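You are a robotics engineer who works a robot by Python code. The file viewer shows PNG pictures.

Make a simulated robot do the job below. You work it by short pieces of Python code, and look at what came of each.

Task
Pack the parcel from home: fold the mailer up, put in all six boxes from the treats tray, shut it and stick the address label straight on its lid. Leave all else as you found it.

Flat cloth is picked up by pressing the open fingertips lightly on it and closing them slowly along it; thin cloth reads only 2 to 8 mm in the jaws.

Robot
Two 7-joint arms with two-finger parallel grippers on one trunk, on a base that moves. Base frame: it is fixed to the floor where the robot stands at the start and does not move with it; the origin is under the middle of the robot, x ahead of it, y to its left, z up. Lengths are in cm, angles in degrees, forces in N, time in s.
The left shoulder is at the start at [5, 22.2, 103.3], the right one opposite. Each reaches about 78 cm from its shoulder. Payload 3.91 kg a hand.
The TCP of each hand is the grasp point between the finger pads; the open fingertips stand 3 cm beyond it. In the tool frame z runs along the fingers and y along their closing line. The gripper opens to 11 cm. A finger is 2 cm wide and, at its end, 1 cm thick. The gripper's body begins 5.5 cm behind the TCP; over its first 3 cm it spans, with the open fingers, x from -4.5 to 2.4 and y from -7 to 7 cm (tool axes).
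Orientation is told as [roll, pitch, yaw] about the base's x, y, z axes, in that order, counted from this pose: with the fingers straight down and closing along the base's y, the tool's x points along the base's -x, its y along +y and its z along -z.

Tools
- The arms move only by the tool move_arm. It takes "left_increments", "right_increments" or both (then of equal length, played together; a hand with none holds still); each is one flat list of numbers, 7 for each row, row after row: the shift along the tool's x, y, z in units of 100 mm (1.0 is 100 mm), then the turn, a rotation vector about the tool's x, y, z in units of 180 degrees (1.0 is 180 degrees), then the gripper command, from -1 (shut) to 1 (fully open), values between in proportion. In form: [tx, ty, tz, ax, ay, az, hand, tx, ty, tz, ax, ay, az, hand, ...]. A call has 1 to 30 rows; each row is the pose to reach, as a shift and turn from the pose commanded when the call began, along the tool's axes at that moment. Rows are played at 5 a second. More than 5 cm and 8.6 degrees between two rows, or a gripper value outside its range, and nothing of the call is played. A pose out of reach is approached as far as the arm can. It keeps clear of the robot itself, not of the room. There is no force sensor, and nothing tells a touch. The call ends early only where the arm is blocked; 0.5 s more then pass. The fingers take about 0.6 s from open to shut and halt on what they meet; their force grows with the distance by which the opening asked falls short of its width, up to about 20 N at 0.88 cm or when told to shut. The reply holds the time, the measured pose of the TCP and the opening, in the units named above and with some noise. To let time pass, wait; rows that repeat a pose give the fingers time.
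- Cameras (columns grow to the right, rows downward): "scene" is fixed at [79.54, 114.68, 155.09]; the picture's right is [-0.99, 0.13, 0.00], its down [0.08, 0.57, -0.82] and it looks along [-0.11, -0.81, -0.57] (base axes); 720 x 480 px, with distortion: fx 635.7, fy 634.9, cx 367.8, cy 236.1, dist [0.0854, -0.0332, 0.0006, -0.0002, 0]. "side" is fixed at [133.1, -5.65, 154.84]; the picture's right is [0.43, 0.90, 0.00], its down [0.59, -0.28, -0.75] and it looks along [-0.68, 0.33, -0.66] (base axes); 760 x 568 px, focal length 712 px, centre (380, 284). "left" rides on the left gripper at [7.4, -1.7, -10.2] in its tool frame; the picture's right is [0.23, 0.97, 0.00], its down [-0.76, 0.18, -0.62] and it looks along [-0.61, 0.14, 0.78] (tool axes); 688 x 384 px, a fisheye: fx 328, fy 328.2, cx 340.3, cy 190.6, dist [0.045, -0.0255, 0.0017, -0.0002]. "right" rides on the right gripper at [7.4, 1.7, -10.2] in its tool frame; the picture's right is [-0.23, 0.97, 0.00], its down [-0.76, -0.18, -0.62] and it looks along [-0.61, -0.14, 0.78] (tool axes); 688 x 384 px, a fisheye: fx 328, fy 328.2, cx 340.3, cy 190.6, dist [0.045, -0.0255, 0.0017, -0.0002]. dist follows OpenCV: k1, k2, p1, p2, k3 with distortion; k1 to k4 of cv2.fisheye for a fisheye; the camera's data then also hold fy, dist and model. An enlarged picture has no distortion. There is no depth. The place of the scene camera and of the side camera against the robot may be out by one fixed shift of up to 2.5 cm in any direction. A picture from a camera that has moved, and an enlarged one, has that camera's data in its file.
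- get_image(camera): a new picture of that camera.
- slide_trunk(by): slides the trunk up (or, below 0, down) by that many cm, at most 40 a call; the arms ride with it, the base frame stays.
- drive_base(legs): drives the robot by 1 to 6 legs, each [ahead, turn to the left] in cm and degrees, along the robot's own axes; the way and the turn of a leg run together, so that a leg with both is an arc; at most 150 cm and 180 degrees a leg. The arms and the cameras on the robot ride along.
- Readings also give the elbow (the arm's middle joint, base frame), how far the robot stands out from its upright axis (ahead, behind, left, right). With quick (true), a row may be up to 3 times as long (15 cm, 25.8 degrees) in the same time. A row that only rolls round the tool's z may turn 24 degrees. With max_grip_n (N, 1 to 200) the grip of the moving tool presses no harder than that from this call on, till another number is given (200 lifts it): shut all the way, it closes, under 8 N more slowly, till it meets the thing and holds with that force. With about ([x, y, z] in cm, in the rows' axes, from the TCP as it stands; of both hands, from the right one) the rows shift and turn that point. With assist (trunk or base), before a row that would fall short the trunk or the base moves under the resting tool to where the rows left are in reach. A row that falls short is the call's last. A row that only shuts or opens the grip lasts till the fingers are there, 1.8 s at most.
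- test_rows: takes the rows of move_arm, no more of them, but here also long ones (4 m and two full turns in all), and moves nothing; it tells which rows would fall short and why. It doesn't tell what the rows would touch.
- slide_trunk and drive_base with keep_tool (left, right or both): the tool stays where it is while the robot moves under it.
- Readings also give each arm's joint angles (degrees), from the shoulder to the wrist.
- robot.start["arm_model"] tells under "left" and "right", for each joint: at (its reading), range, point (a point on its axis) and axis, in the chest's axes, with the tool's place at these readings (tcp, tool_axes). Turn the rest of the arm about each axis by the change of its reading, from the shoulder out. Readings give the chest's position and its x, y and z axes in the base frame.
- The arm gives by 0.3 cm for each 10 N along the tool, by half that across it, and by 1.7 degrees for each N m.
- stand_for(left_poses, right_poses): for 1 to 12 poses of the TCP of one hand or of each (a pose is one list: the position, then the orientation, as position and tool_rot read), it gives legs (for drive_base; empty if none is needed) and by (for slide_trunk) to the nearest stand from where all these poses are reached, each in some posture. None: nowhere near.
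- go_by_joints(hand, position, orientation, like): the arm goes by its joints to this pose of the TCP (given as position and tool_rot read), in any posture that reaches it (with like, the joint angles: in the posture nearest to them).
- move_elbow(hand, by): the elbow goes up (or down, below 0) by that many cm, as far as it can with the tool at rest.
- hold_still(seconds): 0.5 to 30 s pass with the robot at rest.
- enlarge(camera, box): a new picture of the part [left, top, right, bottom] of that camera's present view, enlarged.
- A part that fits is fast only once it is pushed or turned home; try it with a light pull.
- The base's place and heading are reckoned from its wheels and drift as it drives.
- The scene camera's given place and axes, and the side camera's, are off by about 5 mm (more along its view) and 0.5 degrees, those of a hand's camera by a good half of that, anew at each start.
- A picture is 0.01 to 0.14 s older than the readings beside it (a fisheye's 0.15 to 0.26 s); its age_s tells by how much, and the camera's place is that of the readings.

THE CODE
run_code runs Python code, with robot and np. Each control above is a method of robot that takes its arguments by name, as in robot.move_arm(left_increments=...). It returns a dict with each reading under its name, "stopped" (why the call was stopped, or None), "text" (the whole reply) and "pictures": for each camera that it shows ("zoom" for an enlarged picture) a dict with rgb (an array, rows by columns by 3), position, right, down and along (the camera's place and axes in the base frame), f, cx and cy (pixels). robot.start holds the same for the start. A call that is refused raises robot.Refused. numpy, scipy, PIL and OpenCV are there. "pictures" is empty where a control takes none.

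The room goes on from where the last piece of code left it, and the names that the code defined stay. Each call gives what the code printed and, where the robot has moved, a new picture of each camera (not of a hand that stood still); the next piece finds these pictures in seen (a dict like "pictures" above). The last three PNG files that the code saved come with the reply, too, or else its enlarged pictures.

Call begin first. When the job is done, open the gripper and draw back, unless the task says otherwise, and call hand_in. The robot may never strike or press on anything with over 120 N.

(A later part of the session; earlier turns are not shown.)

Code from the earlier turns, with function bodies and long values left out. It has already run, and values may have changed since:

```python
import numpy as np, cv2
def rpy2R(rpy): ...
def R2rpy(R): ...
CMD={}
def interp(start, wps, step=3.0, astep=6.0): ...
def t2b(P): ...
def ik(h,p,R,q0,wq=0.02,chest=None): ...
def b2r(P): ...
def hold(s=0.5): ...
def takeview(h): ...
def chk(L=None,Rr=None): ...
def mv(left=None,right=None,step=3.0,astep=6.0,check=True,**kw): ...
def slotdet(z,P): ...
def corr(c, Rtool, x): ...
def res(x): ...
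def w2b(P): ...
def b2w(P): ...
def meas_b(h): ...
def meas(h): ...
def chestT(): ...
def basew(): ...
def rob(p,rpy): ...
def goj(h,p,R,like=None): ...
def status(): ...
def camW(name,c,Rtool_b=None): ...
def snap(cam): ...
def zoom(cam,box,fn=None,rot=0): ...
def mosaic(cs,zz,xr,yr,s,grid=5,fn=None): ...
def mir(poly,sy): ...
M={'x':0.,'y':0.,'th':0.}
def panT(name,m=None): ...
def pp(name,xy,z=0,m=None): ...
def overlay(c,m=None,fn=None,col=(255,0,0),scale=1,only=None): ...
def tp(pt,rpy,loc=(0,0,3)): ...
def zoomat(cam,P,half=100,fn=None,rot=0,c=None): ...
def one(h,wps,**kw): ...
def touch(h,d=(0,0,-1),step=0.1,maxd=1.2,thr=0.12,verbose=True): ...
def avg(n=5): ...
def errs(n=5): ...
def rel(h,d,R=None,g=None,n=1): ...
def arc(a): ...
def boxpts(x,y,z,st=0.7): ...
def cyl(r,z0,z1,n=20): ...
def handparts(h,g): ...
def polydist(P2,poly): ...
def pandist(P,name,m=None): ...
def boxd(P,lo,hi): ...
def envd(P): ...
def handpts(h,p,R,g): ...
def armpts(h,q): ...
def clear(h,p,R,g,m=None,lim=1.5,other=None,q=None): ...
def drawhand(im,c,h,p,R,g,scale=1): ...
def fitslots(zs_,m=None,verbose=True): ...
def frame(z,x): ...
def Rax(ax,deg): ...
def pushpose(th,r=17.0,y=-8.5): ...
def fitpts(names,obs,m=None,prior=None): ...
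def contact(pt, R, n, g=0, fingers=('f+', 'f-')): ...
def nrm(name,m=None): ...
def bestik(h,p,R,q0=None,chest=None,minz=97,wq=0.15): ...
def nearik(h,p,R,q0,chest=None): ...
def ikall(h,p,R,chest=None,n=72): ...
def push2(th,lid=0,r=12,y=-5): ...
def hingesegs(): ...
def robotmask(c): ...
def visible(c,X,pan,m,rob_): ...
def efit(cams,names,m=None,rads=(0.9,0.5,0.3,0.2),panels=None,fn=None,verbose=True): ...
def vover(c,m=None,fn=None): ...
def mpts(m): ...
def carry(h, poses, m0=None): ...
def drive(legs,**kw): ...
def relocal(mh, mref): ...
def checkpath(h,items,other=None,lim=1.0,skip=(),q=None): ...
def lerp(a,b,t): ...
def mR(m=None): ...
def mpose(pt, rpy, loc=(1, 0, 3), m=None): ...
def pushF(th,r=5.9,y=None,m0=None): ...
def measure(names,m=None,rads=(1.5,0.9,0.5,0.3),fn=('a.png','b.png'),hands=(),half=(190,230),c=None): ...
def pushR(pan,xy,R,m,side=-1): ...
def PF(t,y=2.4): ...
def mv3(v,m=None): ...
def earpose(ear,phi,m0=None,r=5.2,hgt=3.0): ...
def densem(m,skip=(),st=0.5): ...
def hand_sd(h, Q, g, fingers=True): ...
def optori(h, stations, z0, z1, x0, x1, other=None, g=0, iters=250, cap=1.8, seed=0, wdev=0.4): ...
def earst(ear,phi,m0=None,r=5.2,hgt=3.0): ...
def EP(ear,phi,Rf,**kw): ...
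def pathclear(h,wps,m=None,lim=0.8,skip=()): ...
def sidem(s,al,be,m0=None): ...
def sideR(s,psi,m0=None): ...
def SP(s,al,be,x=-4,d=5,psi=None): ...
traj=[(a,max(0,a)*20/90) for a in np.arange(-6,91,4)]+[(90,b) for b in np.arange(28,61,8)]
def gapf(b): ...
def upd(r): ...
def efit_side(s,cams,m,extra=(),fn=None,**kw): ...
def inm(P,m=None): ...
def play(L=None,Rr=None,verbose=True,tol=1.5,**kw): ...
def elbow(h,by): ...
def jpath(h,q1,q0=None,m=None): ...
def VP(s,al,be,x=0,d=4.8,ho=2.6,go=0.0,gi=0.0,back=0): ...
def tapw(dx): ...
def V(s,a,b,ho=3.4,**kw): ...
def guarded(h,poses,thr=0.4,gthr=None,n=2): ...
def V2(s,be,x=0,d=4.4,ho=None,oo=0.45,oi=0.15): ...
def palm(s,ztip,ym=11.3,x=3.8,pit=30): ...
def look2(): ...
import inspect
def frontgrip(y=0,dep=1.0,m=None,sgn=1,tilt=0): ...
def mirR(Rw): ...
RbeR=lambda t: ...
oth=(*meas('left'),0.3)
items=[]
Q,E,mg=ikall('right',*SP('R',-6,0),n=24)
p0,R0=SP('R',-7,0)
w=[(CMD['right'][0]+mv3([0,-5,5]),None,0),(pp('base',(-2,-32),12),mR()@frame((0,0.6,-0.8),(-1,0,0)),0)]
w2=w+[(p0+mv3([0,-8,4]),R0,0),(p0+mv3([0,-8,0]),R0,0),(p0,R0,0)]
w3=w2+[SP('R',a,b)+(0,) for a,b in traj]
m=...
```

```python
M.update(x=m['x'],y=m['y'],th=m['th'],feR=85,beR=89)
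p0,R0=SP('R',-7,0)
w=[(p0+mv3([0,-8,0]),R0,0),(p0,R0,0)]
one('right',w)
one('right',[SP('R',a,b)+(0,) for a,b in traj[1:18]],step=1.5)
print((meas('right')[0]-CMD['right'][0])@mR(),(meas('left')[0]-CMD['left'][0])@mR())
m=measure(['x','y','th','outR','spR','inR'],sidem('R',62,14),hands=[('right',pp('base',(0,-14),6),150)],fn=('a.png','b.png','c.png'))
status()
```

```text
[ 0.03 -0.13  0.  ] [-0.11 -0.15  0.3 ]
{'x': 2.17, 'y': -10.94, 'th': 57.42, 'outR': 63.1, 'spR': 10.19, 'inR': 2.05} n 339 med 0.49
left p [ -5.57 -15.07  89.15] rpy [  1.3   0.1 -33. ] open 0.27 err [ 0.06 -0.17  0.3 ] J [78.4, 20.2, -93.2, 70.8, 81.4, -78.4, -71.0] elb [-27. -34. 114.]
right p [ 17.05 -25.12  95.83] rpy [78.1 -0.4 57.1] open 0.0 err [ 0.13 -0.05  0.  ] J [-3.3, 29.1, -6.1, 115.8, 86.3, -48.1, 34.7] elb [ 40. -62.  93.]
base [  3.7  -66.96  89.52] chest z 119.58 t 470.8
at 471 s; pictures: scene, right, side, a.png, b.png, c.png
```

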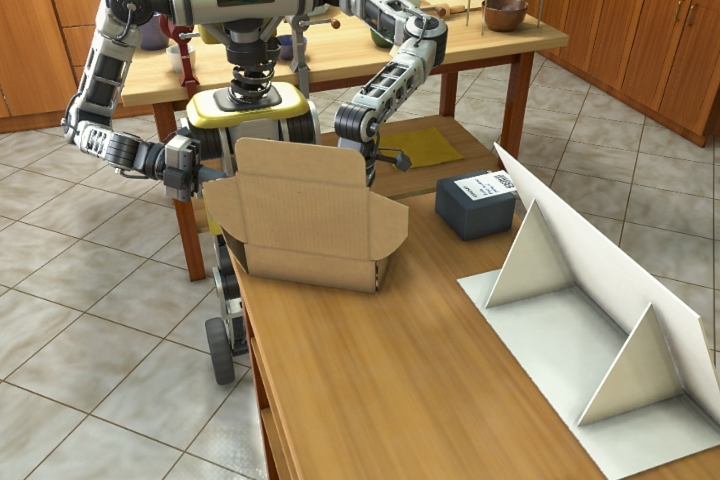

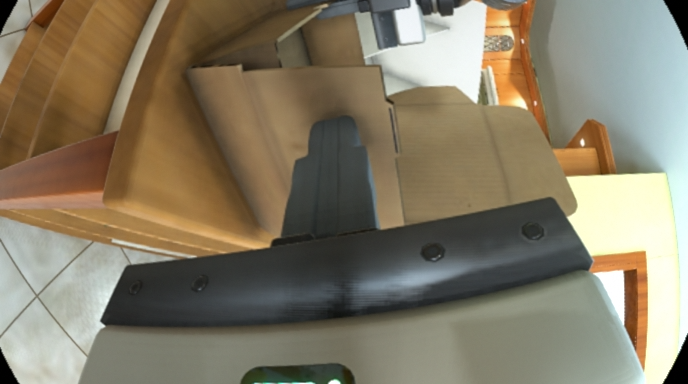

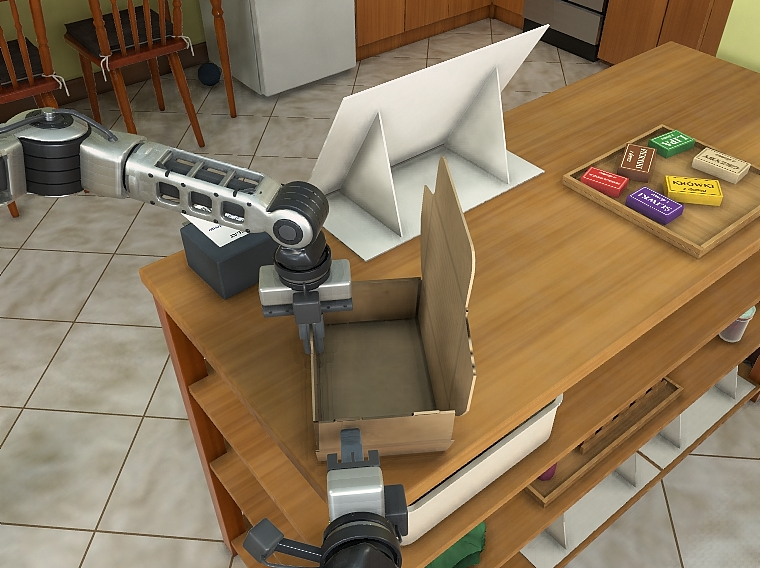

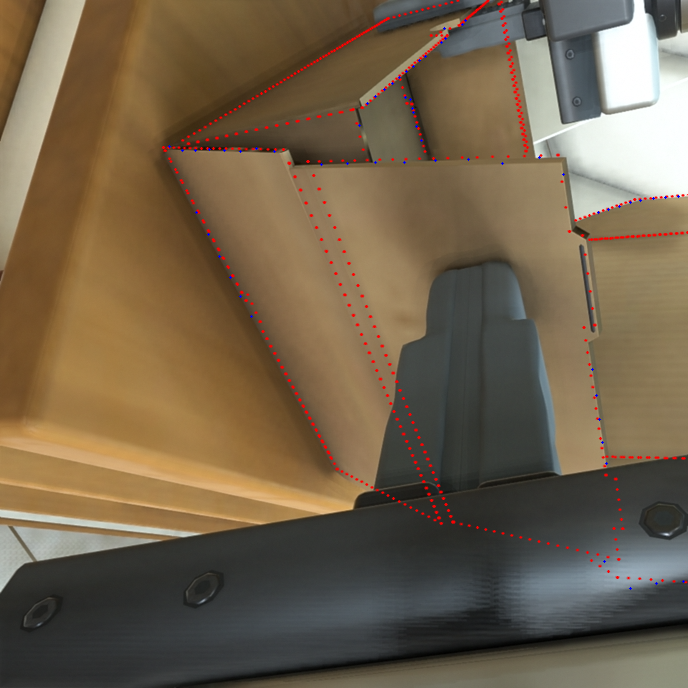

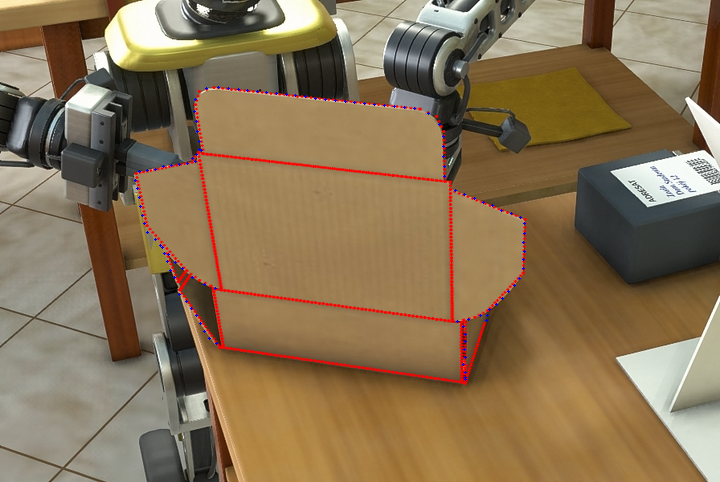

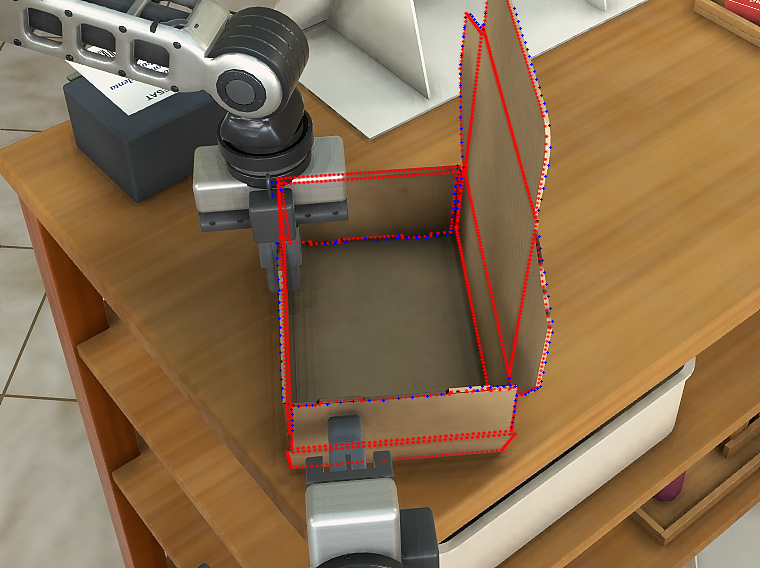

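```python
i,hit=guarded('right',[SP('R',a,b)+(0,) for a,b in traj[18:]],thr=0.5,n=1)
m=measure(['x','y','th','outR','spR','inR'],sidem('R',90,60),hands=[('right',pp('base',(0,-11),6),150)],fn=('a.png','b.png','c.png'))
status()
```

```text
(0, array([ 0.03, -0.  ,  0.04]), 0.0)
(1, array([0.11, 0.02, 0.1 ]), 0.0)
(2, array([0.05, 0.03, 0.2 ]), 0.0)
(3, array([ 0.06, -0.08,  0.29]), 0.0)
(4, array([ 0.02, -0.01,  0.14]), 0.0)
(5, array([ 0.19, -0.03,  0.16]), 0.0)
(6, array([0.06, 0.12, 0.14]), 0.0)
(7, array([ 0.18, -0.21,  0.02]), 0.0)
(8, array([0.06, 0.01, 0.13]), 0.0)
(9, array([0.03, 0.  , 0.16]), 0.0)
(10, array([0.02, 0.05, 0.27]), 0.0)
(11, array([0.19, 0.04, 0.22]), 0.0)
{'x': 2.2, 'y': -11.01, 'th': 57.37, 'outR': 89.8, 'spR': 30.41, 'inR': 20.07} n 263 med 0.46
left p [ -5.58 -15.06  89.14] rpy [  1.3   0.1 -33. ] open 0.27 err [ 0.05 -0.16  0.29] J [78.4, 20.2, -93.2, 70.8, 81.4, -78.4, -71.0] elb [-27. -34. 114.]
right p [  8.11 -19.25  97.15] rpy [60.  -0.1 57.1] open 0.0 err [0.06 0.18 0.22] J [22.0, 20.4, -24.8, 109.9, 53.6, -63.2, 67.1] elb [ 36. -50.  94.]
base [  3.7  -66.96  89.52] chest z 119.59 t 478.3
at 478 s; pictures: scene, right, side, a.png, b.png, c.png
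```

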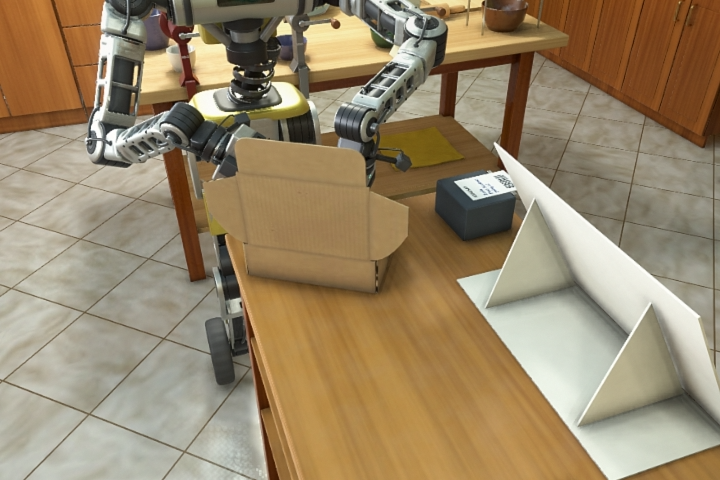

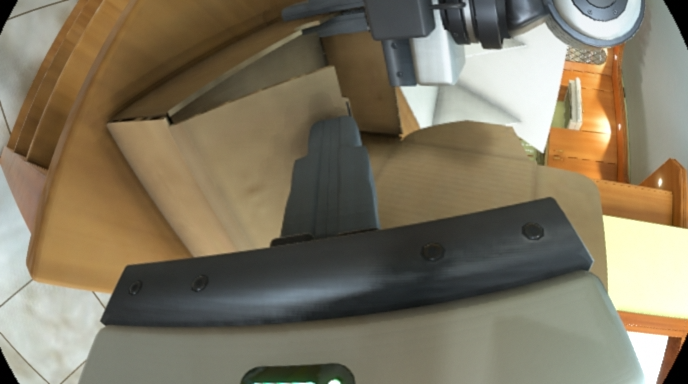

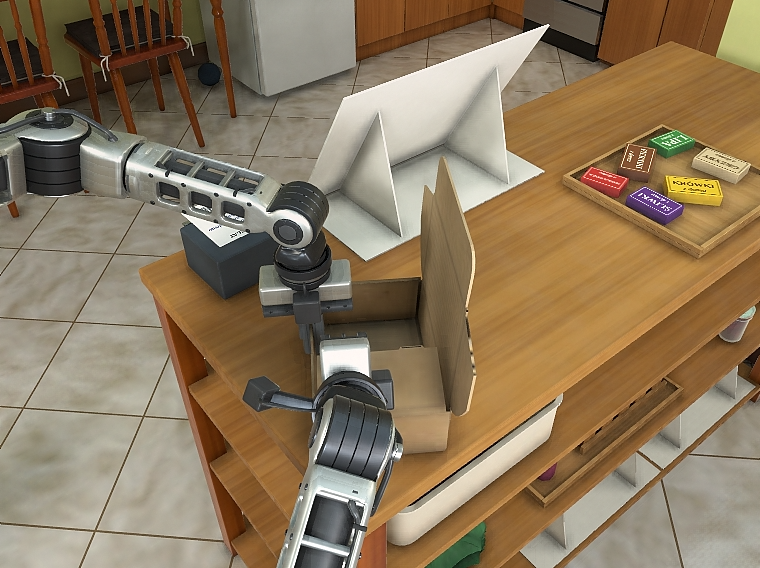

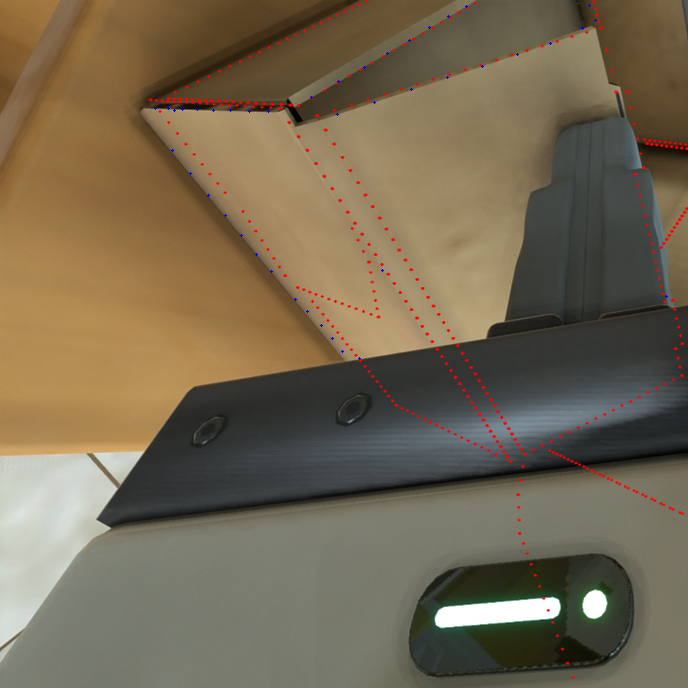

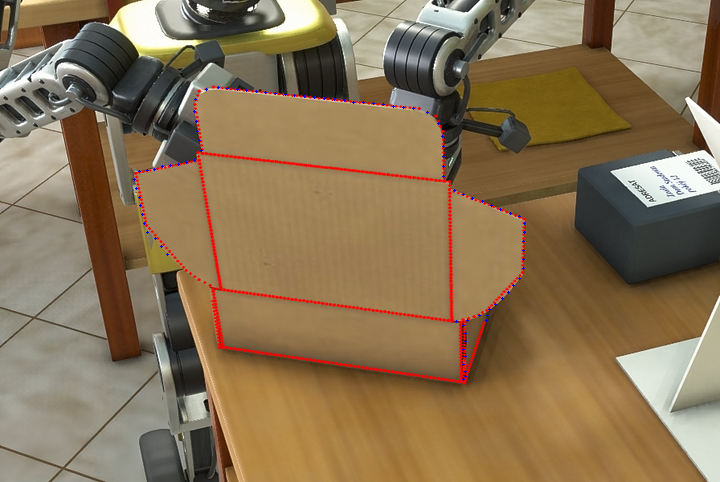

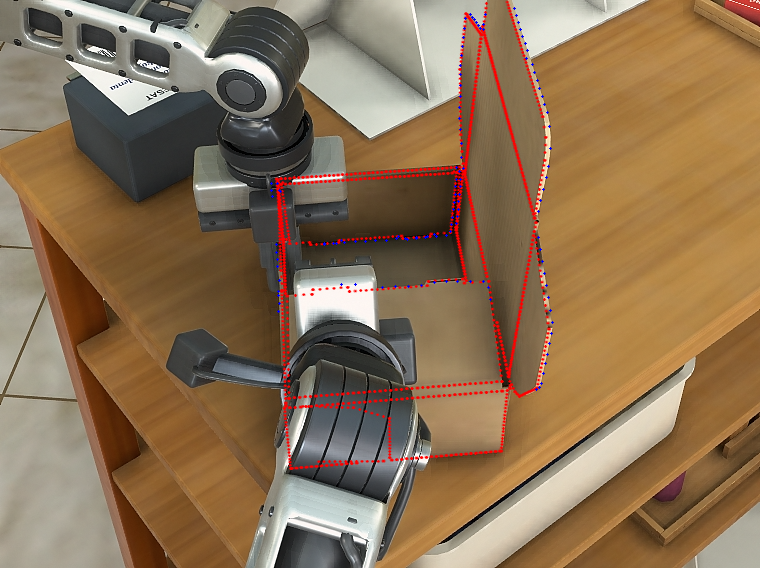

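```python
i,hit=guarded('right',[SP('R',90,b,x=-3,d=4.6)+(0,) for b in range(66,109,7)],thr=0.5,n=1)
m=measure(['x','y','th','outR','spR','inR'],sidem('R',87,105),hands=[('right',pp('base',(0,-9),6),150)],fn=('a.png','b.png','c.png'))
status()
```

```text
(0, array([-0.08, -0.02,  0.24]), 0.0)
(1, array([0.07, 0.1 , 0.16]), 0.0)
(2, array([0.21, 0.06, 0.13]), 0.0)
(3, array([0.21, 0.11, 0.2 ]), 0.0)
(4, array([0.06, 0.12, 0.11]), 0.0)
(5, array([0.1 , 0.02, 0.32]), 0.0)
(6, array([0.19, 0.11, 0.09]), 0.0)
{'x': 2.17, 'y': -10.99, 'th': 57.33, 'outR': 89.87, 'spR': 15.96, 'inR': 83.59} n 226 med 0.46
left p [ -5.57 -15.07  89.14] rpy [  1.3   0.1 -33. ] open 0.27 err [ 0.06 -0.17  0.29] J [78.4, 20.2, -93.3, 70.8, 81.4, -78.4, -71.0] elb [-27. -34. 114.]
right p [  7.09 -17.41  93.69] rpy [36.4 -0.5 57.4] open 0.0 err [0.01 0.22 0.09] J [36.3, 15.8, -35.3, 98.0, 45.2, -82.2, 75.3] elb [ 33. -44.  97.]
base [  3.7  -66.96  89.52] chest z 119.59 t 482.8
at 483 s; pictures: scene, right, side, a.png, b.png, c.png
```

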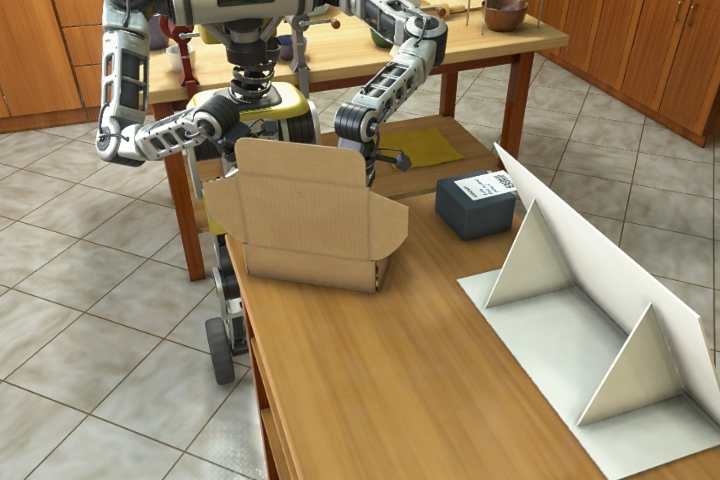

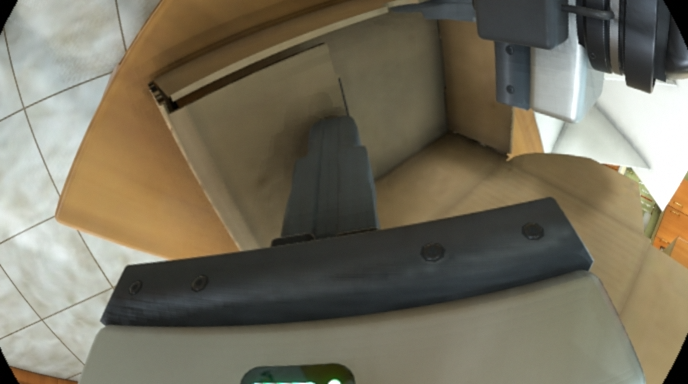

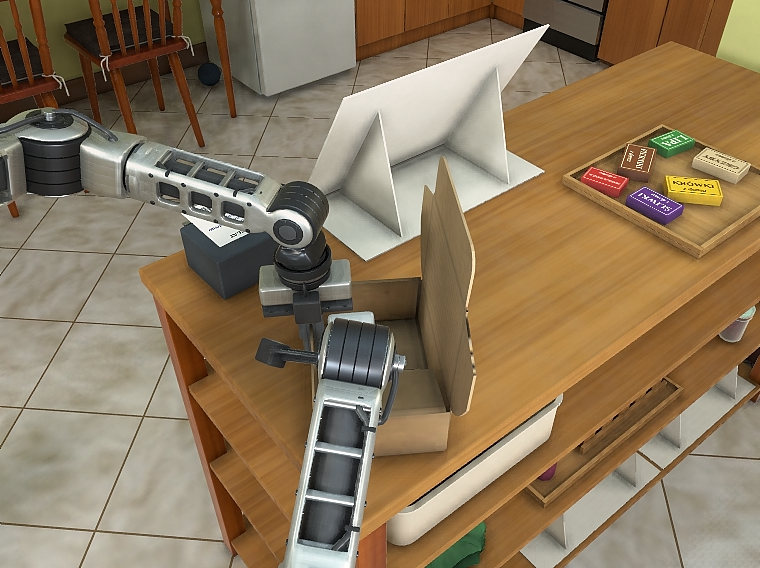

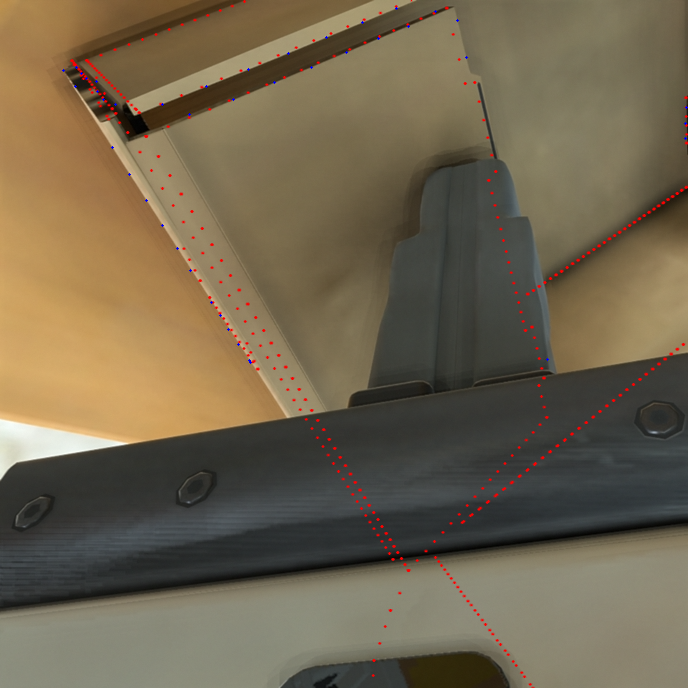

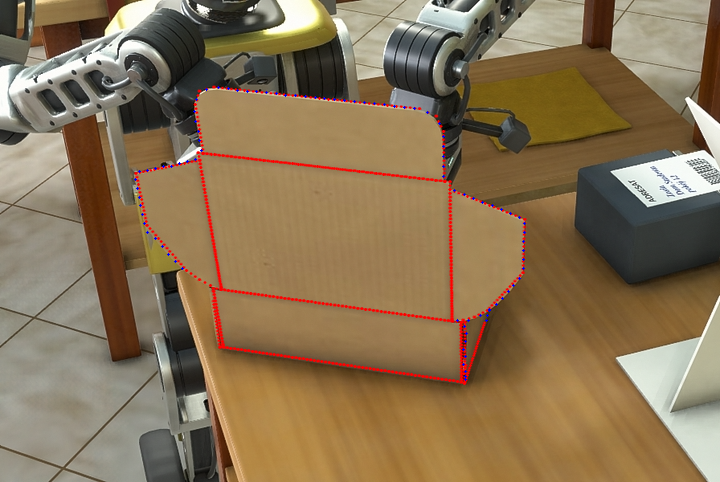

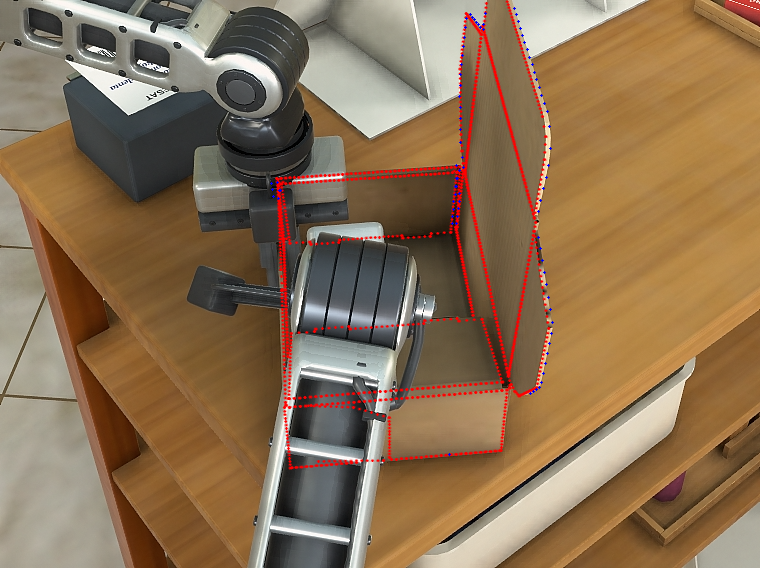

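```python
w=[SP('R',90,112,x=-3,d=4.6)+(0,)]+[SP('R',a,b,x=-3,d=4.6,psi=ps)+(0,) for a,b,ps in [(86,100,52),(78,92,48),(70,88,44),(62,85,40),(54,82,36),(46,76,32)]]
one('right',w,step=1.5)
one('right',[rel('right',mv3([0,-3,2.5]),None,0)])
m=measure(['x','y','th','outR','spR','inR','feR','beR'],sidem('R',57,92),hands=[('right',pp('base',(0,-13),5),150)],fn=('a.png','b.png','c.png'))
status()
```

```text
{'x': 2.22, 'y': -10.96, 'th': 57.49, 'outR': 64.69, 'spR': 55.94, 'inR': 2.27, 'feR': 77.23, 'beR': 89.0} n 349 med 0.51
left p [ -5.57 -15.06  89.14] rpy [  1.3   0.1 -33. ] open 0.27 err [ 0.06 -0.16  0.29] J [78.3, 20.1, -93.3, 70.6, 81.4, -78.4, -71.1] elb [-27. -34. 114.]
right p [ 17.6  -24.3   98.19] rpy [58.2 -0.5 57.3] open 0.0 err [ 0.11 -0.05  0.01] J [10.6, 35.6, -11.7, 121.4, 67.8, -65.4, 63.4] elb [ 43. -56.  96.]
base [  3.7  -66.96  89.52] chest z 119.62 t 486.5
at 486 s; pictures: scene, right, side, a.png, b.png, c.png
```

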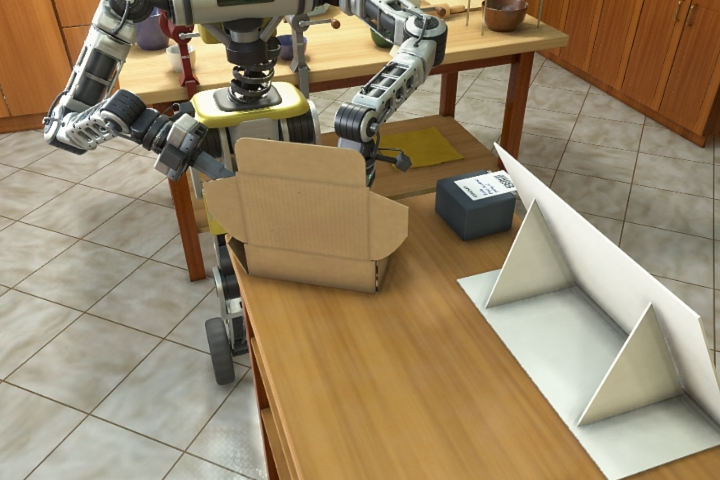

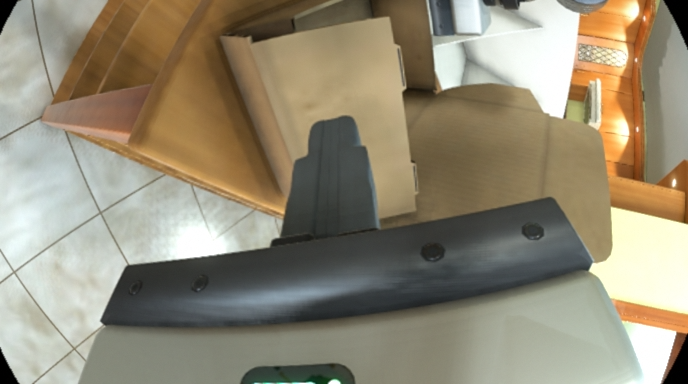

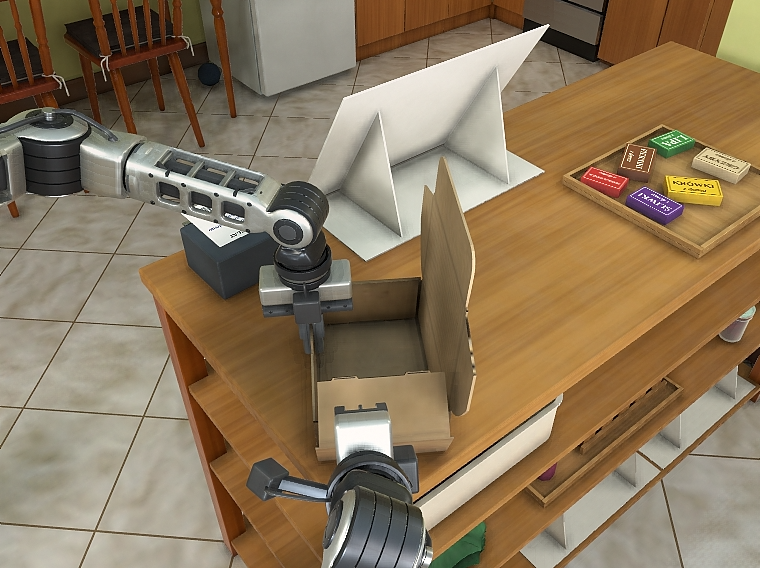

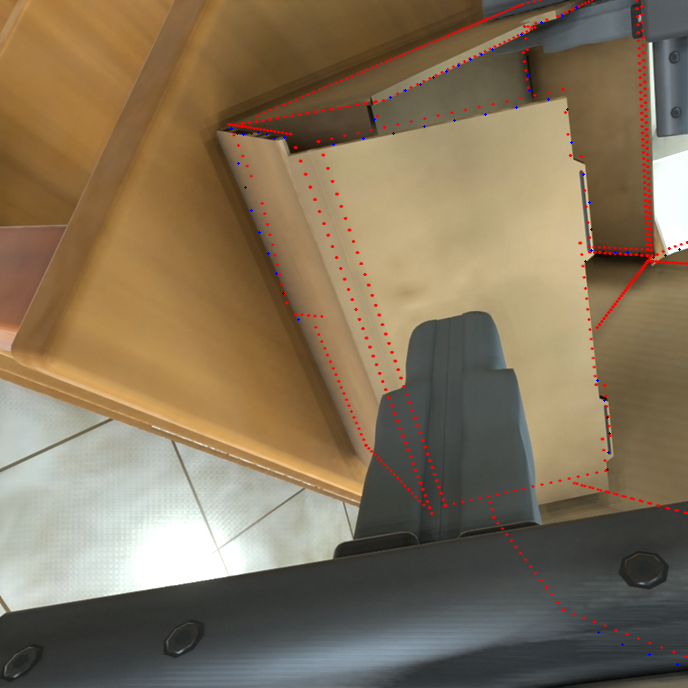

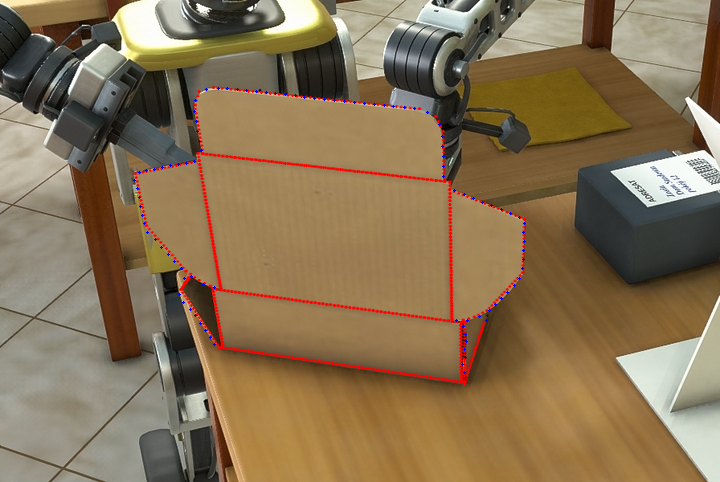

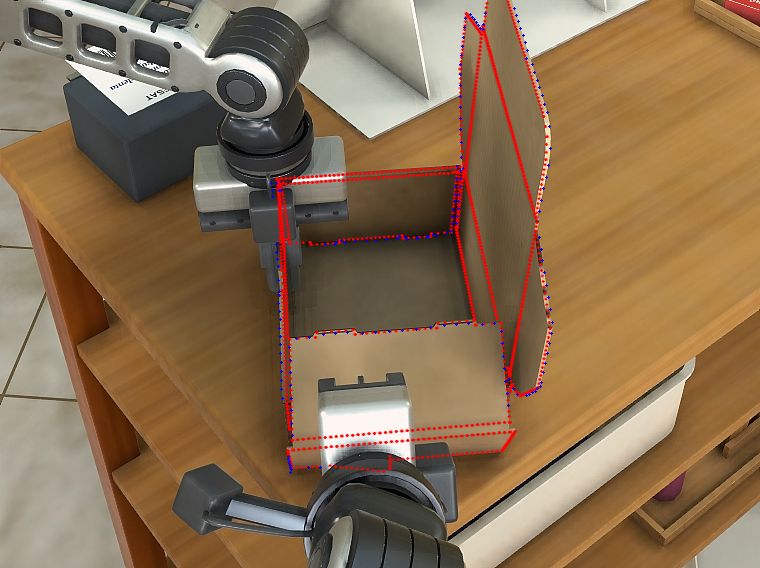

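```python
a0,b0=63,60
items=[]
for tag,(a,b,kw) in enumerate([(a0,b0,dict(go=0.8,gi=1.2,back=7)),(a0,b0,dict(go=0.8,gi=1.2,back=3)),(a0,b0,dict(go=0.8,gi=1.2)),(70,b0,dict(go=0.2,gi=1.4)),(80,b0,dict(go=-0.1,gi=1.6)),(90,b0,dict(go=-0.3,gi=1.6)),(93,b0,dict(go=-0.45,gi=1.6))]):
    p,R,g=V('R',a,b,**kw); items.append(((a,b,round(g,1)),p,R,g,sidem('R',min(a,90),b)))
for b in (60,75,90,110,130,150,170,180):
    p,R,g=V2('R',b); items.append(((90,b,round(g,1)),p,R,g,sidem('R',90,b)))
checkpath('right',items,other=(*meas('left'),0.3),lim=1.2)
print([R2rpy(i[2]).round(0)[0] for i in items])
```

```text
(63, 60, np.float64(9.9)) [ 21.7 -23.4  92.4] [ -1.  42. -15. 101.  36. -92. 109.] mg 23 elb [ 46. -61.  97.] []
(63, 60, np.float64(9.9)) [ 18.3 -21.2  92. ] [  5.  37. -20.  98.  33. -94. 111.] mg 21 elb [ 43. -59.  96.] []
(63, 60, np.float64(9.9)) [ 15.8 -19.6  91.6] [  9.  33. -23.  96.  30. -96. 111.] mg 19 elb [ 41. -57.  95.] ['f+-inR 0.5', 'f--outR 0.4', 'f--table 1.2']
(70, 60, np.float64(9.5)) [ 14.9 -19.1  92.5] [  12.   34.  -24.  100.   29. -107.  114.] mg 8 elb [ 42. -56.  95.] ['f+-inR 0.6', 'f--feR 0.9', 'f--outR 0.1']
(80, 60, np.float64(9.4)) [ 13.6 -18.2  93.2] [  25.   41.  -39.  102.   38. -117.  125.] mg -2 elb [ 45. -51.  99.] ['f+-inR 0.7', 'f--feR 0.2', 'f--beR 0.7', 'f--outR 0.0']
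(90, 60, np.float64(9.2)) [ 12.2 -17.3  93.5] [  69.   49.  -93.  102.   71. -108.  145.] mg 7 elb [ 47. -43. 112.] ['f+-inR 0.7', 'f--feR 0.0', 'f--beR 0.0', 'f--outR 0.0']
(93, 60, np.float64(9.1)) [ 11.8 -17.1  93.5] [  77.   47. -101.  101.   76. -107.  147.] mg 8 elb [ 47. -42. 114.] ['f+-inR 0.2', 'f--feR 0.0', 'f--beR 0.0', 'f--outR 0.0']
(90, 60, np.float64(7.8)) [ 12.5 -17.5  92.6] [  74.   49. -102.  101.   73. -100.  146.] mg 15 elb [ 47. -43. 113.] ['f+-inR 0.0', 'f--feR 0.0', 'f--beR 0.0', 'f--outR 0.0']
(90, 75, np.float64(7.2)) [ 12.  -17.2  92.4] [  83.   45. -109.  101.   80. -106.  148.] mg 9 elb [ 46. -41. 116.] ['f+-inR 0.0', 'f--feR 0.0', 'f--beR 0.0', 'f--outR 0.0']
(90, 90, np.float64(6.6)) [ 11.6 -16.9  92.1] [  96.   37. -124.   99.   92. -107.  150.] mg 8 elb [ 43. -38. 121.] ['f+-inR 0.0', 'f--feR 0.0', 'f--beR 0.0', 'f--outR 0.0']
(90, 110, np.float64(5.6)) [ 11.2 -16.7  91.7] [ 108.   23. -140.   94.  108. -108.  146.] mg 7 elb [ 36. -36. 127.] ['f+-inR 0.1', 'f--feR 0.0', 'f--beR 0.0', 'f--outR 0.0']
(90, 130, np.float64(4.5)) [ 11.1 -16.6  91. ] [ 111.   14. -145.   89.  114. -114.  142.] mg 1 elb [ 32. -35. 128.] ['f+-inR 0.1', 'f--feR 0.0', 'f--beR 0.0', 'f--outR 0.0']
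(90, 150, np.float64(3.2)) [ 11.2 -16.7  90.4] [ 112.    5. -150.   83.  119. -120.  137.] mg -5 elb [ 28. -34. 129.] ['f+-inR 0.1', 'f--feR 0.0', 'f--beR 0.0', 'f--outR 0.0', 'f--spR 0.7']
(90, 170, np.float64(1.8)) [ 11.5 -16.9  90. ] [ 113.   -1. -155.   79.  122. -123.  133.] mg -8 elb [ 25. -34. 129.] ['f+-spR 0.8', 'f+-inR 0.1', 'f--feR 0.0', 'f--beR 0.0', 'f--outR 0.0', 'f--spR 0.3', 'f--inR 1.0']
(90, 180, np.float64(1.0)) [ 11.6 -16.9  89.9] [ 112.   -6. -158.   74.  123. -128.  128.] mg -13 elb [ 22. -35. 129.] ['f+-beR 1.0', 'f+-outR 1.2', 'f+-spR 0.5', 'f+-inR 0.1', 'f--feR 0.0', 'f--beR 0.0', 'f--outR 0.0', 'f--spR 0.0', 'f--inR 0.5']
[np.float64(-3.0), np.float64(-3.0), np.float64(-3.0), np.float64(-7.0), np.float64(-13.0), np.float64(-19.0), np.float64(-21.0), np.float64(-18.0), np.float64(-24.0), np.float64(-31.0), np.float64(-43.0), np.float64(-55.0), np.float64(-69.0), np.float64(-79.0), np.float64(-90.0)]
at 486 s; pictures: none, as the robot has not moved
```

```python
p,R,g=V('R',63,60,go=0.8,gi=1.2)
print(p,R.round(2),g,R2rpy(R))
print(sideR('R',6.6).round(2),R2rpy(sideR('R',6.6)))
print(items[2][2].round(2),R2rpy(items[2][2]))
p,R,g=V2('R',180); print(p,R.round(2),R2rpy(R))
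print(V,V2,VP)
```

```text
[ 15.78 -19.61  91.65] [[-0.54 -0.09 -0.84]
 [-0.84  0.06  0.53]
 [ 0.    0.99 -0.1 ]] 9.938287375785217 [-3.17 -4.96  0.14]
[[-0.54 -0.1  -0.84]
 [-0.84  0.06  0.53]
 [ 0.    0.99 -0.11]] [-3.56 -5.56  0.17]
[[-0.54 -0.09 -0.84]
 [-0.84  0.06  0.53]
 [ 0.    0.99 -0.1 ]] [-3.17 -4.96  0.14]
[ 11.55 -16.91  89.9 ] [[-0.54 -0.84  0.  ]
 [-0.84  0.54 -0.  ]
 [ 0.   -0.   -1.  ]] [-90.   -57.48  57.48]
<function V at 0x7eff5a00c860> <function V2 at 0x7eff5a00dbc0> <function VP at 0x7eff59f74900>
at 486 s; pictures: none, as the robot has not moved
```

```python
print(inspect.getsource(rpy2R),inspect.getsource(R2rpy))
R0=np.diag([-1,1,-1.])
for h in('left','right'): print(h,R2rpy(meas(h)[1]),R2rpy(CMD[h][1]))
import types
names=set()
def walk(c):
    names.update(c.co_names)
    for k in c.co_consts:
        if isinstance(k,types.CodeType): walk(k)
for k,v in list(globals().items()):
    if isinstance(v,types.FunctionType) and v.__globals__ is globals(): walk(v.__code__)
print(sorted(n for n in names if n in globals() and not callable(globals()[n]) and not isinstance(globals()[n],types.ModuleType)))
checkpath('right',items,other=(*meas('left'),0.3),lim=1.2)
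```

```text
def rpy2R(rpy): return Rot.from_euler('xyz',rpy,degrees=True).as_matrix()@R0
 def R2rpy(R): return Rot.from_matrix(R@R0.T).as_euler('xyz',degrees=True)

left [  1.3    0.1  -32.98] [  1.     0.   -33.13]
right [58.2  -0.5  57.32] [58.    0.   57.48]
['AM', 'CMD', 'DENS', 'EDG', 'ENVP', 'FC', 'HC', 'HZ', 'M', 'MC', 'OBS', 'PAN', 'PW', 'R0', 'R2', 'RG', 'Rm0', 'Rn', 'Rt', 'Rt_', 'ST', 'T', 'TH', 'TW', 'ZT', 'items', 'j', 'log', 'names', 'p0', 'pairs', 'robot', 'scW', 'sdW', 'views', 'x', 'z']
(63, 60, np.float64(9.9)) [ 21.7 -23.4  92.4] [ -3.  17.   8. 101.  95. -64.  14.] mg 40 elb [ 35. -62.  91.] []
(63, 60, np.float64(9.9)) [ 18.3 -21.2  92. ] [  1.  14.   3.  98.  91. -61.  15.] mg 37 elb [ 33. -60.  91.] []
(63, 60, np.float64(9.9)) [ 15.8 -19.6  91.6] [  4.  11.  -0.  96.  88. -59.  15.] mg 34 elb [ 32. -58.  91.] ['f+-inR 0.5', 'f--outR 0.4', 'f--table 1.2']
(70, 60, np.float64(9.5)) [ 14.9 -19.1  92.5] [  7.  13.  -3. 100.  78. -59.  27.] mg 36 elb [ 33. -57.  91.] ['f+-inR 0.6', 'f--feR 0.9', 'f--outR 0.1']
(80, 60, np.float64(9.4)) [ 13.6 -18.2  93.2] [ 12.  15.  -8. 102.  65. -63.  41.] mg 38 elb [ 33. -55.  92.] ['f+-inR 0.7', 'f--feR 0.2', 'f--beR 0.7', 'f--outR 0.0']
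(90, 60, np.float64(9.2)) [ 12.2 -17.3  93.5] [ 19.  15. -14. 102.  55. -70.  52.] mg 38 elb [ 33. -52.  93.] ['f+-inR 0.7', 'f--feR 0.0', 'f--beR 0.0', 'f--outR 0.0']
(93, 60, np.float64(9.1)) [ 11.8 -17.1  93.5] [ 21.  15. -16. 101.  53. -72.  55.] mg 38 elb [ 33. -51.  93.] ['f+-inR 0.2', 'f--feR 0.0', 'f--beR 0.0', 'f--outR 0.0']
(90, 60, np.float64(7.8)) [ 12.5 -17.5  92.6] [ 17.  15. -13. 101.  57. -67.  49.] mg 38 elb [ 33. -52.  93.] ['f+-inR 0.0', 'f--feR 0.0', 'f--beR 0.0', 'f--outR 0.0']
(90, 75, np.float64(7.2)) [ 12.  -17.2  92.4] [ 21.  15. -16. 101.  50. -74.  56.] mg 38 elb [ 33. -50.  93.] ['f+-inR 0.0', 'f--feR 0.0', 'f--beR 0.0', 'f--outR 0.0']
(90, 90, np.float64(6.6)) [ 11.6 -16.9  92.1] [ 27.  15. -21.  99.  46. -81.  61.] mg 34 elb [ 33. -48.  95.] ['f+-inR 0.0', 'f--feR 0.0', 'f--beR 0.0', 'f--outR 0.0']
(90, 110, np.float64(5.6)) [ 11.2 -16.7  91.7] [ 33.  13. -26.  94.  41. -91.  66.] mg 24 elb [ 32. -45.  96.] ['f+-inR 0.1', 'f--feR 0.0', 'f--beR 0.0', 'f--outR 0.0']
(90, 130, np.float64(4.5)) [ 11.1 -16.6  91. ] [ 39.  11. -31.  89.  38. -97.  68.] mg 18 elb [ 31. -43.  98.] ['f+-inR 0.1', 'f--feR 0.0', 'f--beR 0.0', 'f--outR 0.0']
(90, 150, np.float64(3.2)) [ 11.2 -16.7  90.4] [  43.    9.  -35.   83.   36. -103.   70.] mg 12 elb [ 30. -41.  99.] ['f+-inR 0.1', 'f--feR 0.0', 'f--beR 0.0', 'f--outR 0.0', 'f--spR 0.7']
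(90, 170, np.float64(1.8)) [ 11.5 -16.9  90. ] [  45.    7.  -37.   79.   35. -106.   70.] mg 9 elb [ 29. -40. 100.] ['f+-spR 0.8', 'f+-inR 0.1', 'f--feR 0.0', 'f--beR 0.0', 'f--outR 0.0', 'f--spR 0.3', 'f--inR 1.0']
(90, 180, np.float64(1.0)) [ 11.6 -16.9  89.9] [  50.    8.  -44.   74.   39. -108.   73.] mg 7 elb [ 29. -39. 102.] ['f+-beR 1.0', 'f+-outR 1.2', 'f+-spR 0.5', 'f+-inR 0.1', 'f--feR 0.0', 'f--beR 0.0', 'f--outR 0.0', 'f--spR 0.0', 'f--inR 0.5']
at 486 s; pictures: none, as the robot has not moved
```

```python
Mr=sidem('R',63,60)
pA=V('R',63,60,go=0.8,gi=1.3,back=8); pB=V('R',63,60,go=0.8,gi=1.3)
w=[(CMD['right'][0]+mv3([0,-5,0]),None,0),(pA[0],pA[1],pA[2]),(pA[0],pA[1],pA[2],2)]
pathclear('right',w+[pB],Mr)
one('right',w)
one('right',[pB],step=1.5)
m=measure(['outR','spR','inR'],Mr,hands=[('right',pp('base',(0,-13),5),150)],fn=('a.png','b.png'))
status()
```

```text
right path clearance min 0.5 at 21/22 [5.6 6.5 7.3 8.1 9.  8.4 7.9 7.5 6.8 5.5 4.3 3.1 3.1 3.1 2.5 2.1 1.9 1.8 1.6 1.4 1.3 0.5]
{'outR': 67.09, 'spR': 74.63, 'inR': -27.09} n 294 med 0.5
left p [ -5.57 -15.06  89.14] rpy [  1.3   0.1 -33. ] open 0.27 err [ 0.06 -0.16  0.29] J [78.3, 20.1, -93.3, 70.7, 81.4, -78.4, -71.0] elb [-27. -34. 114.]
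right p [ 15.89 -19.47  91.89] rpy [84.4  0.1 57.3] open 10.11 err [0.12 0.14 0.19] J [4.7, 18.1, -6.2, 95.6, 95.0, -51.6, 14.9] elb [ 35. -59.  92.]
base [  3.7  -66.96  89.52] chest z 119.62 t 490.5
at 491 s; pictures: scene, right, side, a.png, b.png
```

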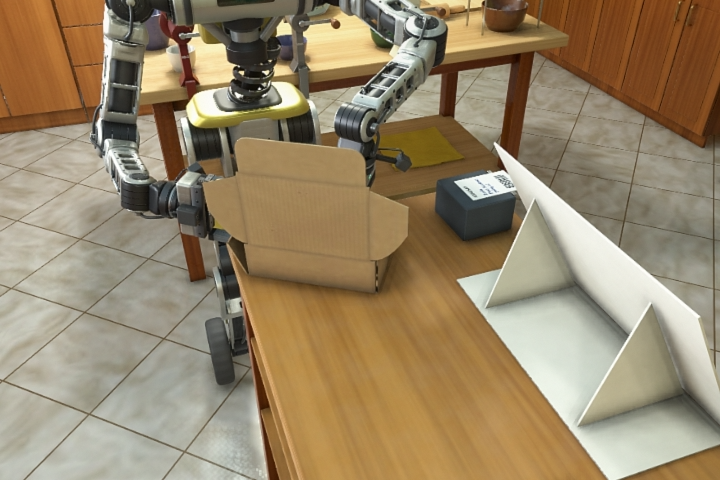

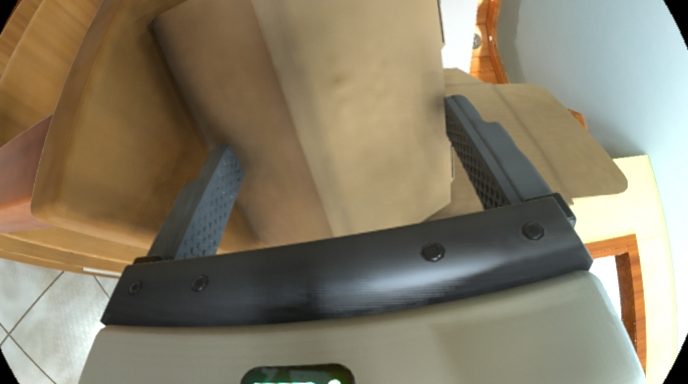

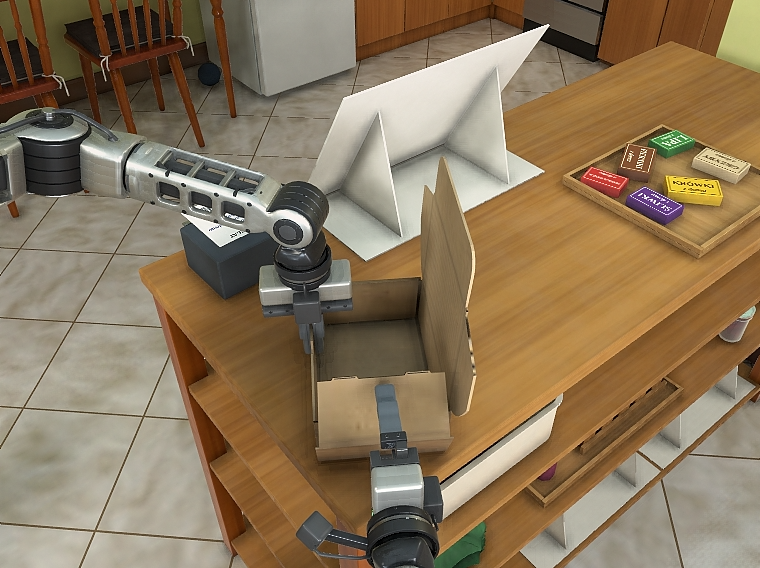

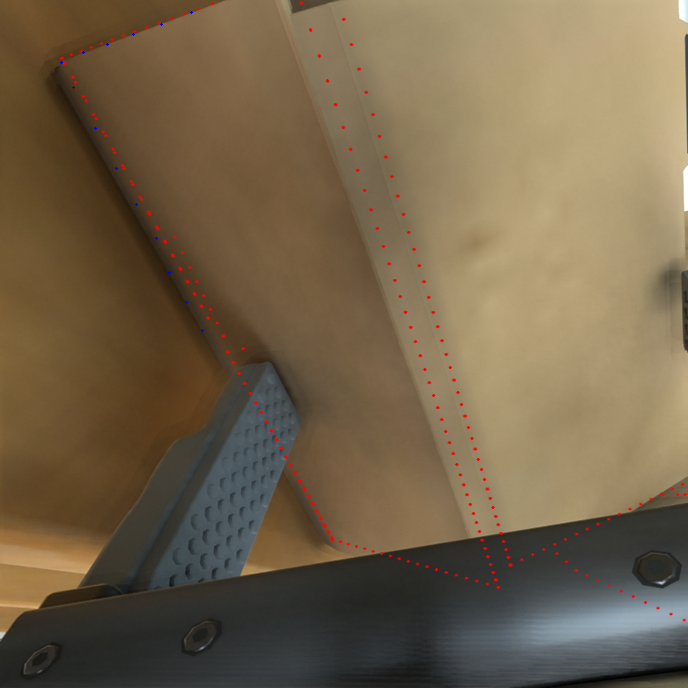

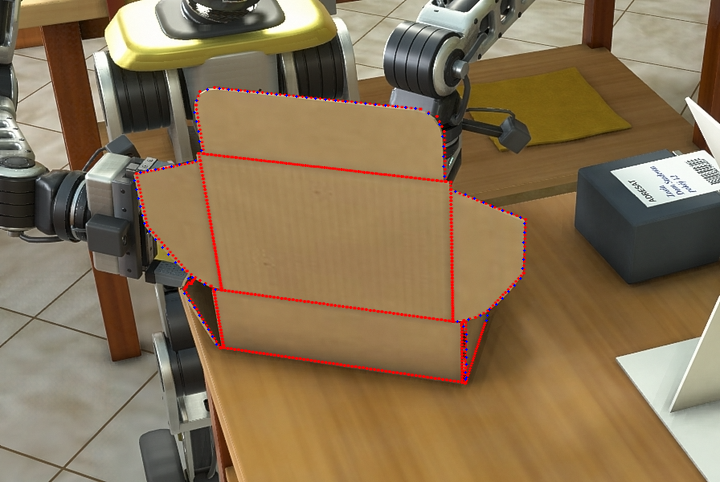

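```python
seq=[V('R',a,60,go=go,gi=gi) for a,go,gi in [(67,0.4,1.3),(72,0.2,1.2),(77,0,1.1),(82,-0.1,1.0),(86,-0.2,1.0),(90,-0.3,0.9)]]
seq+=[V2('R',b) for b in (64,72,80,88,96,104,112,120,128)]
i,hit=guarded('right',seq,thr=0.55,gthr=0.5,n=1)
m=measure(['x','y','th','outR','spR','inR'],sidem('R',90,128),hands=[('right',pp('base',(0,-10),4),150)],fn=('a.png','b.png','c.png'))
status()
```

```text
(0, array([ 0.02, -0.05,  0.32]), -0.03)
(1, array([ 0.  , -0.05,  0.07]), -0.01)
(2, array([ 0.08, -0.08,  0.09]), 0.01)
(3, array([-0.03,  0.11,  0.05]), -0.02)
(4, array([ 0.1 , -0.13,  0.13]), 0.07)
(5, array([-0.02, -0.18, -0.15]), 0.09)
(6, array([ 0.13, -0.31,  0.15]), 0.06)
(7, array([ 0.12, -0.31,  0.16]), 0.04)
(8, array([ 0.2 , -0.06,  0.05]), 0.06)
(9, array([ 0.12, -0.19,  0.2 ]), 0.15)
(10, array([-0.  , -0.13,  0.11]), 0.12)
(11, array([ 0.07, -0.19,  0.07]), 0.19)
(12, array([ 0.08, -0.29,  0.08]), 0.05)
(13, array([ 0.15, -0.14,  0.21]), 0.13)
(14, array([ 0.08, -0.22,  0.39]), 0.12)
{'x': 1.98, 'y': -10.74, 'th': 58.11, 'outR': 91.69, 'spR': 61.3, 'inR': 60.87} n 204 med 0.48
left p [ -5.73 -14.94  89.29] rpy [  1.2   0.2 -32.5] open 0.27 err [-0.1  -0.04  0.44] J [78.3, 20.1, -93.2, 70.2, 81.5, -78.5, -71.0] elb [-27. -34. 114.]
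right p [ 11.32 -16.67  91.48] rpy [21.2 -0.5 57.2] open 4.72 err [ 0.23 -0.05  0.39] J [42.1, 16.6, -38.1, 89.5, 45.1, -92.6, 73.4] elb [ 33. -42.  99.]
base [  3.7  -66.96  89.52] chest z 119.62 t 503.0
at 503 s; pictures: scene, right, side, a.png, b.png, c.png
```

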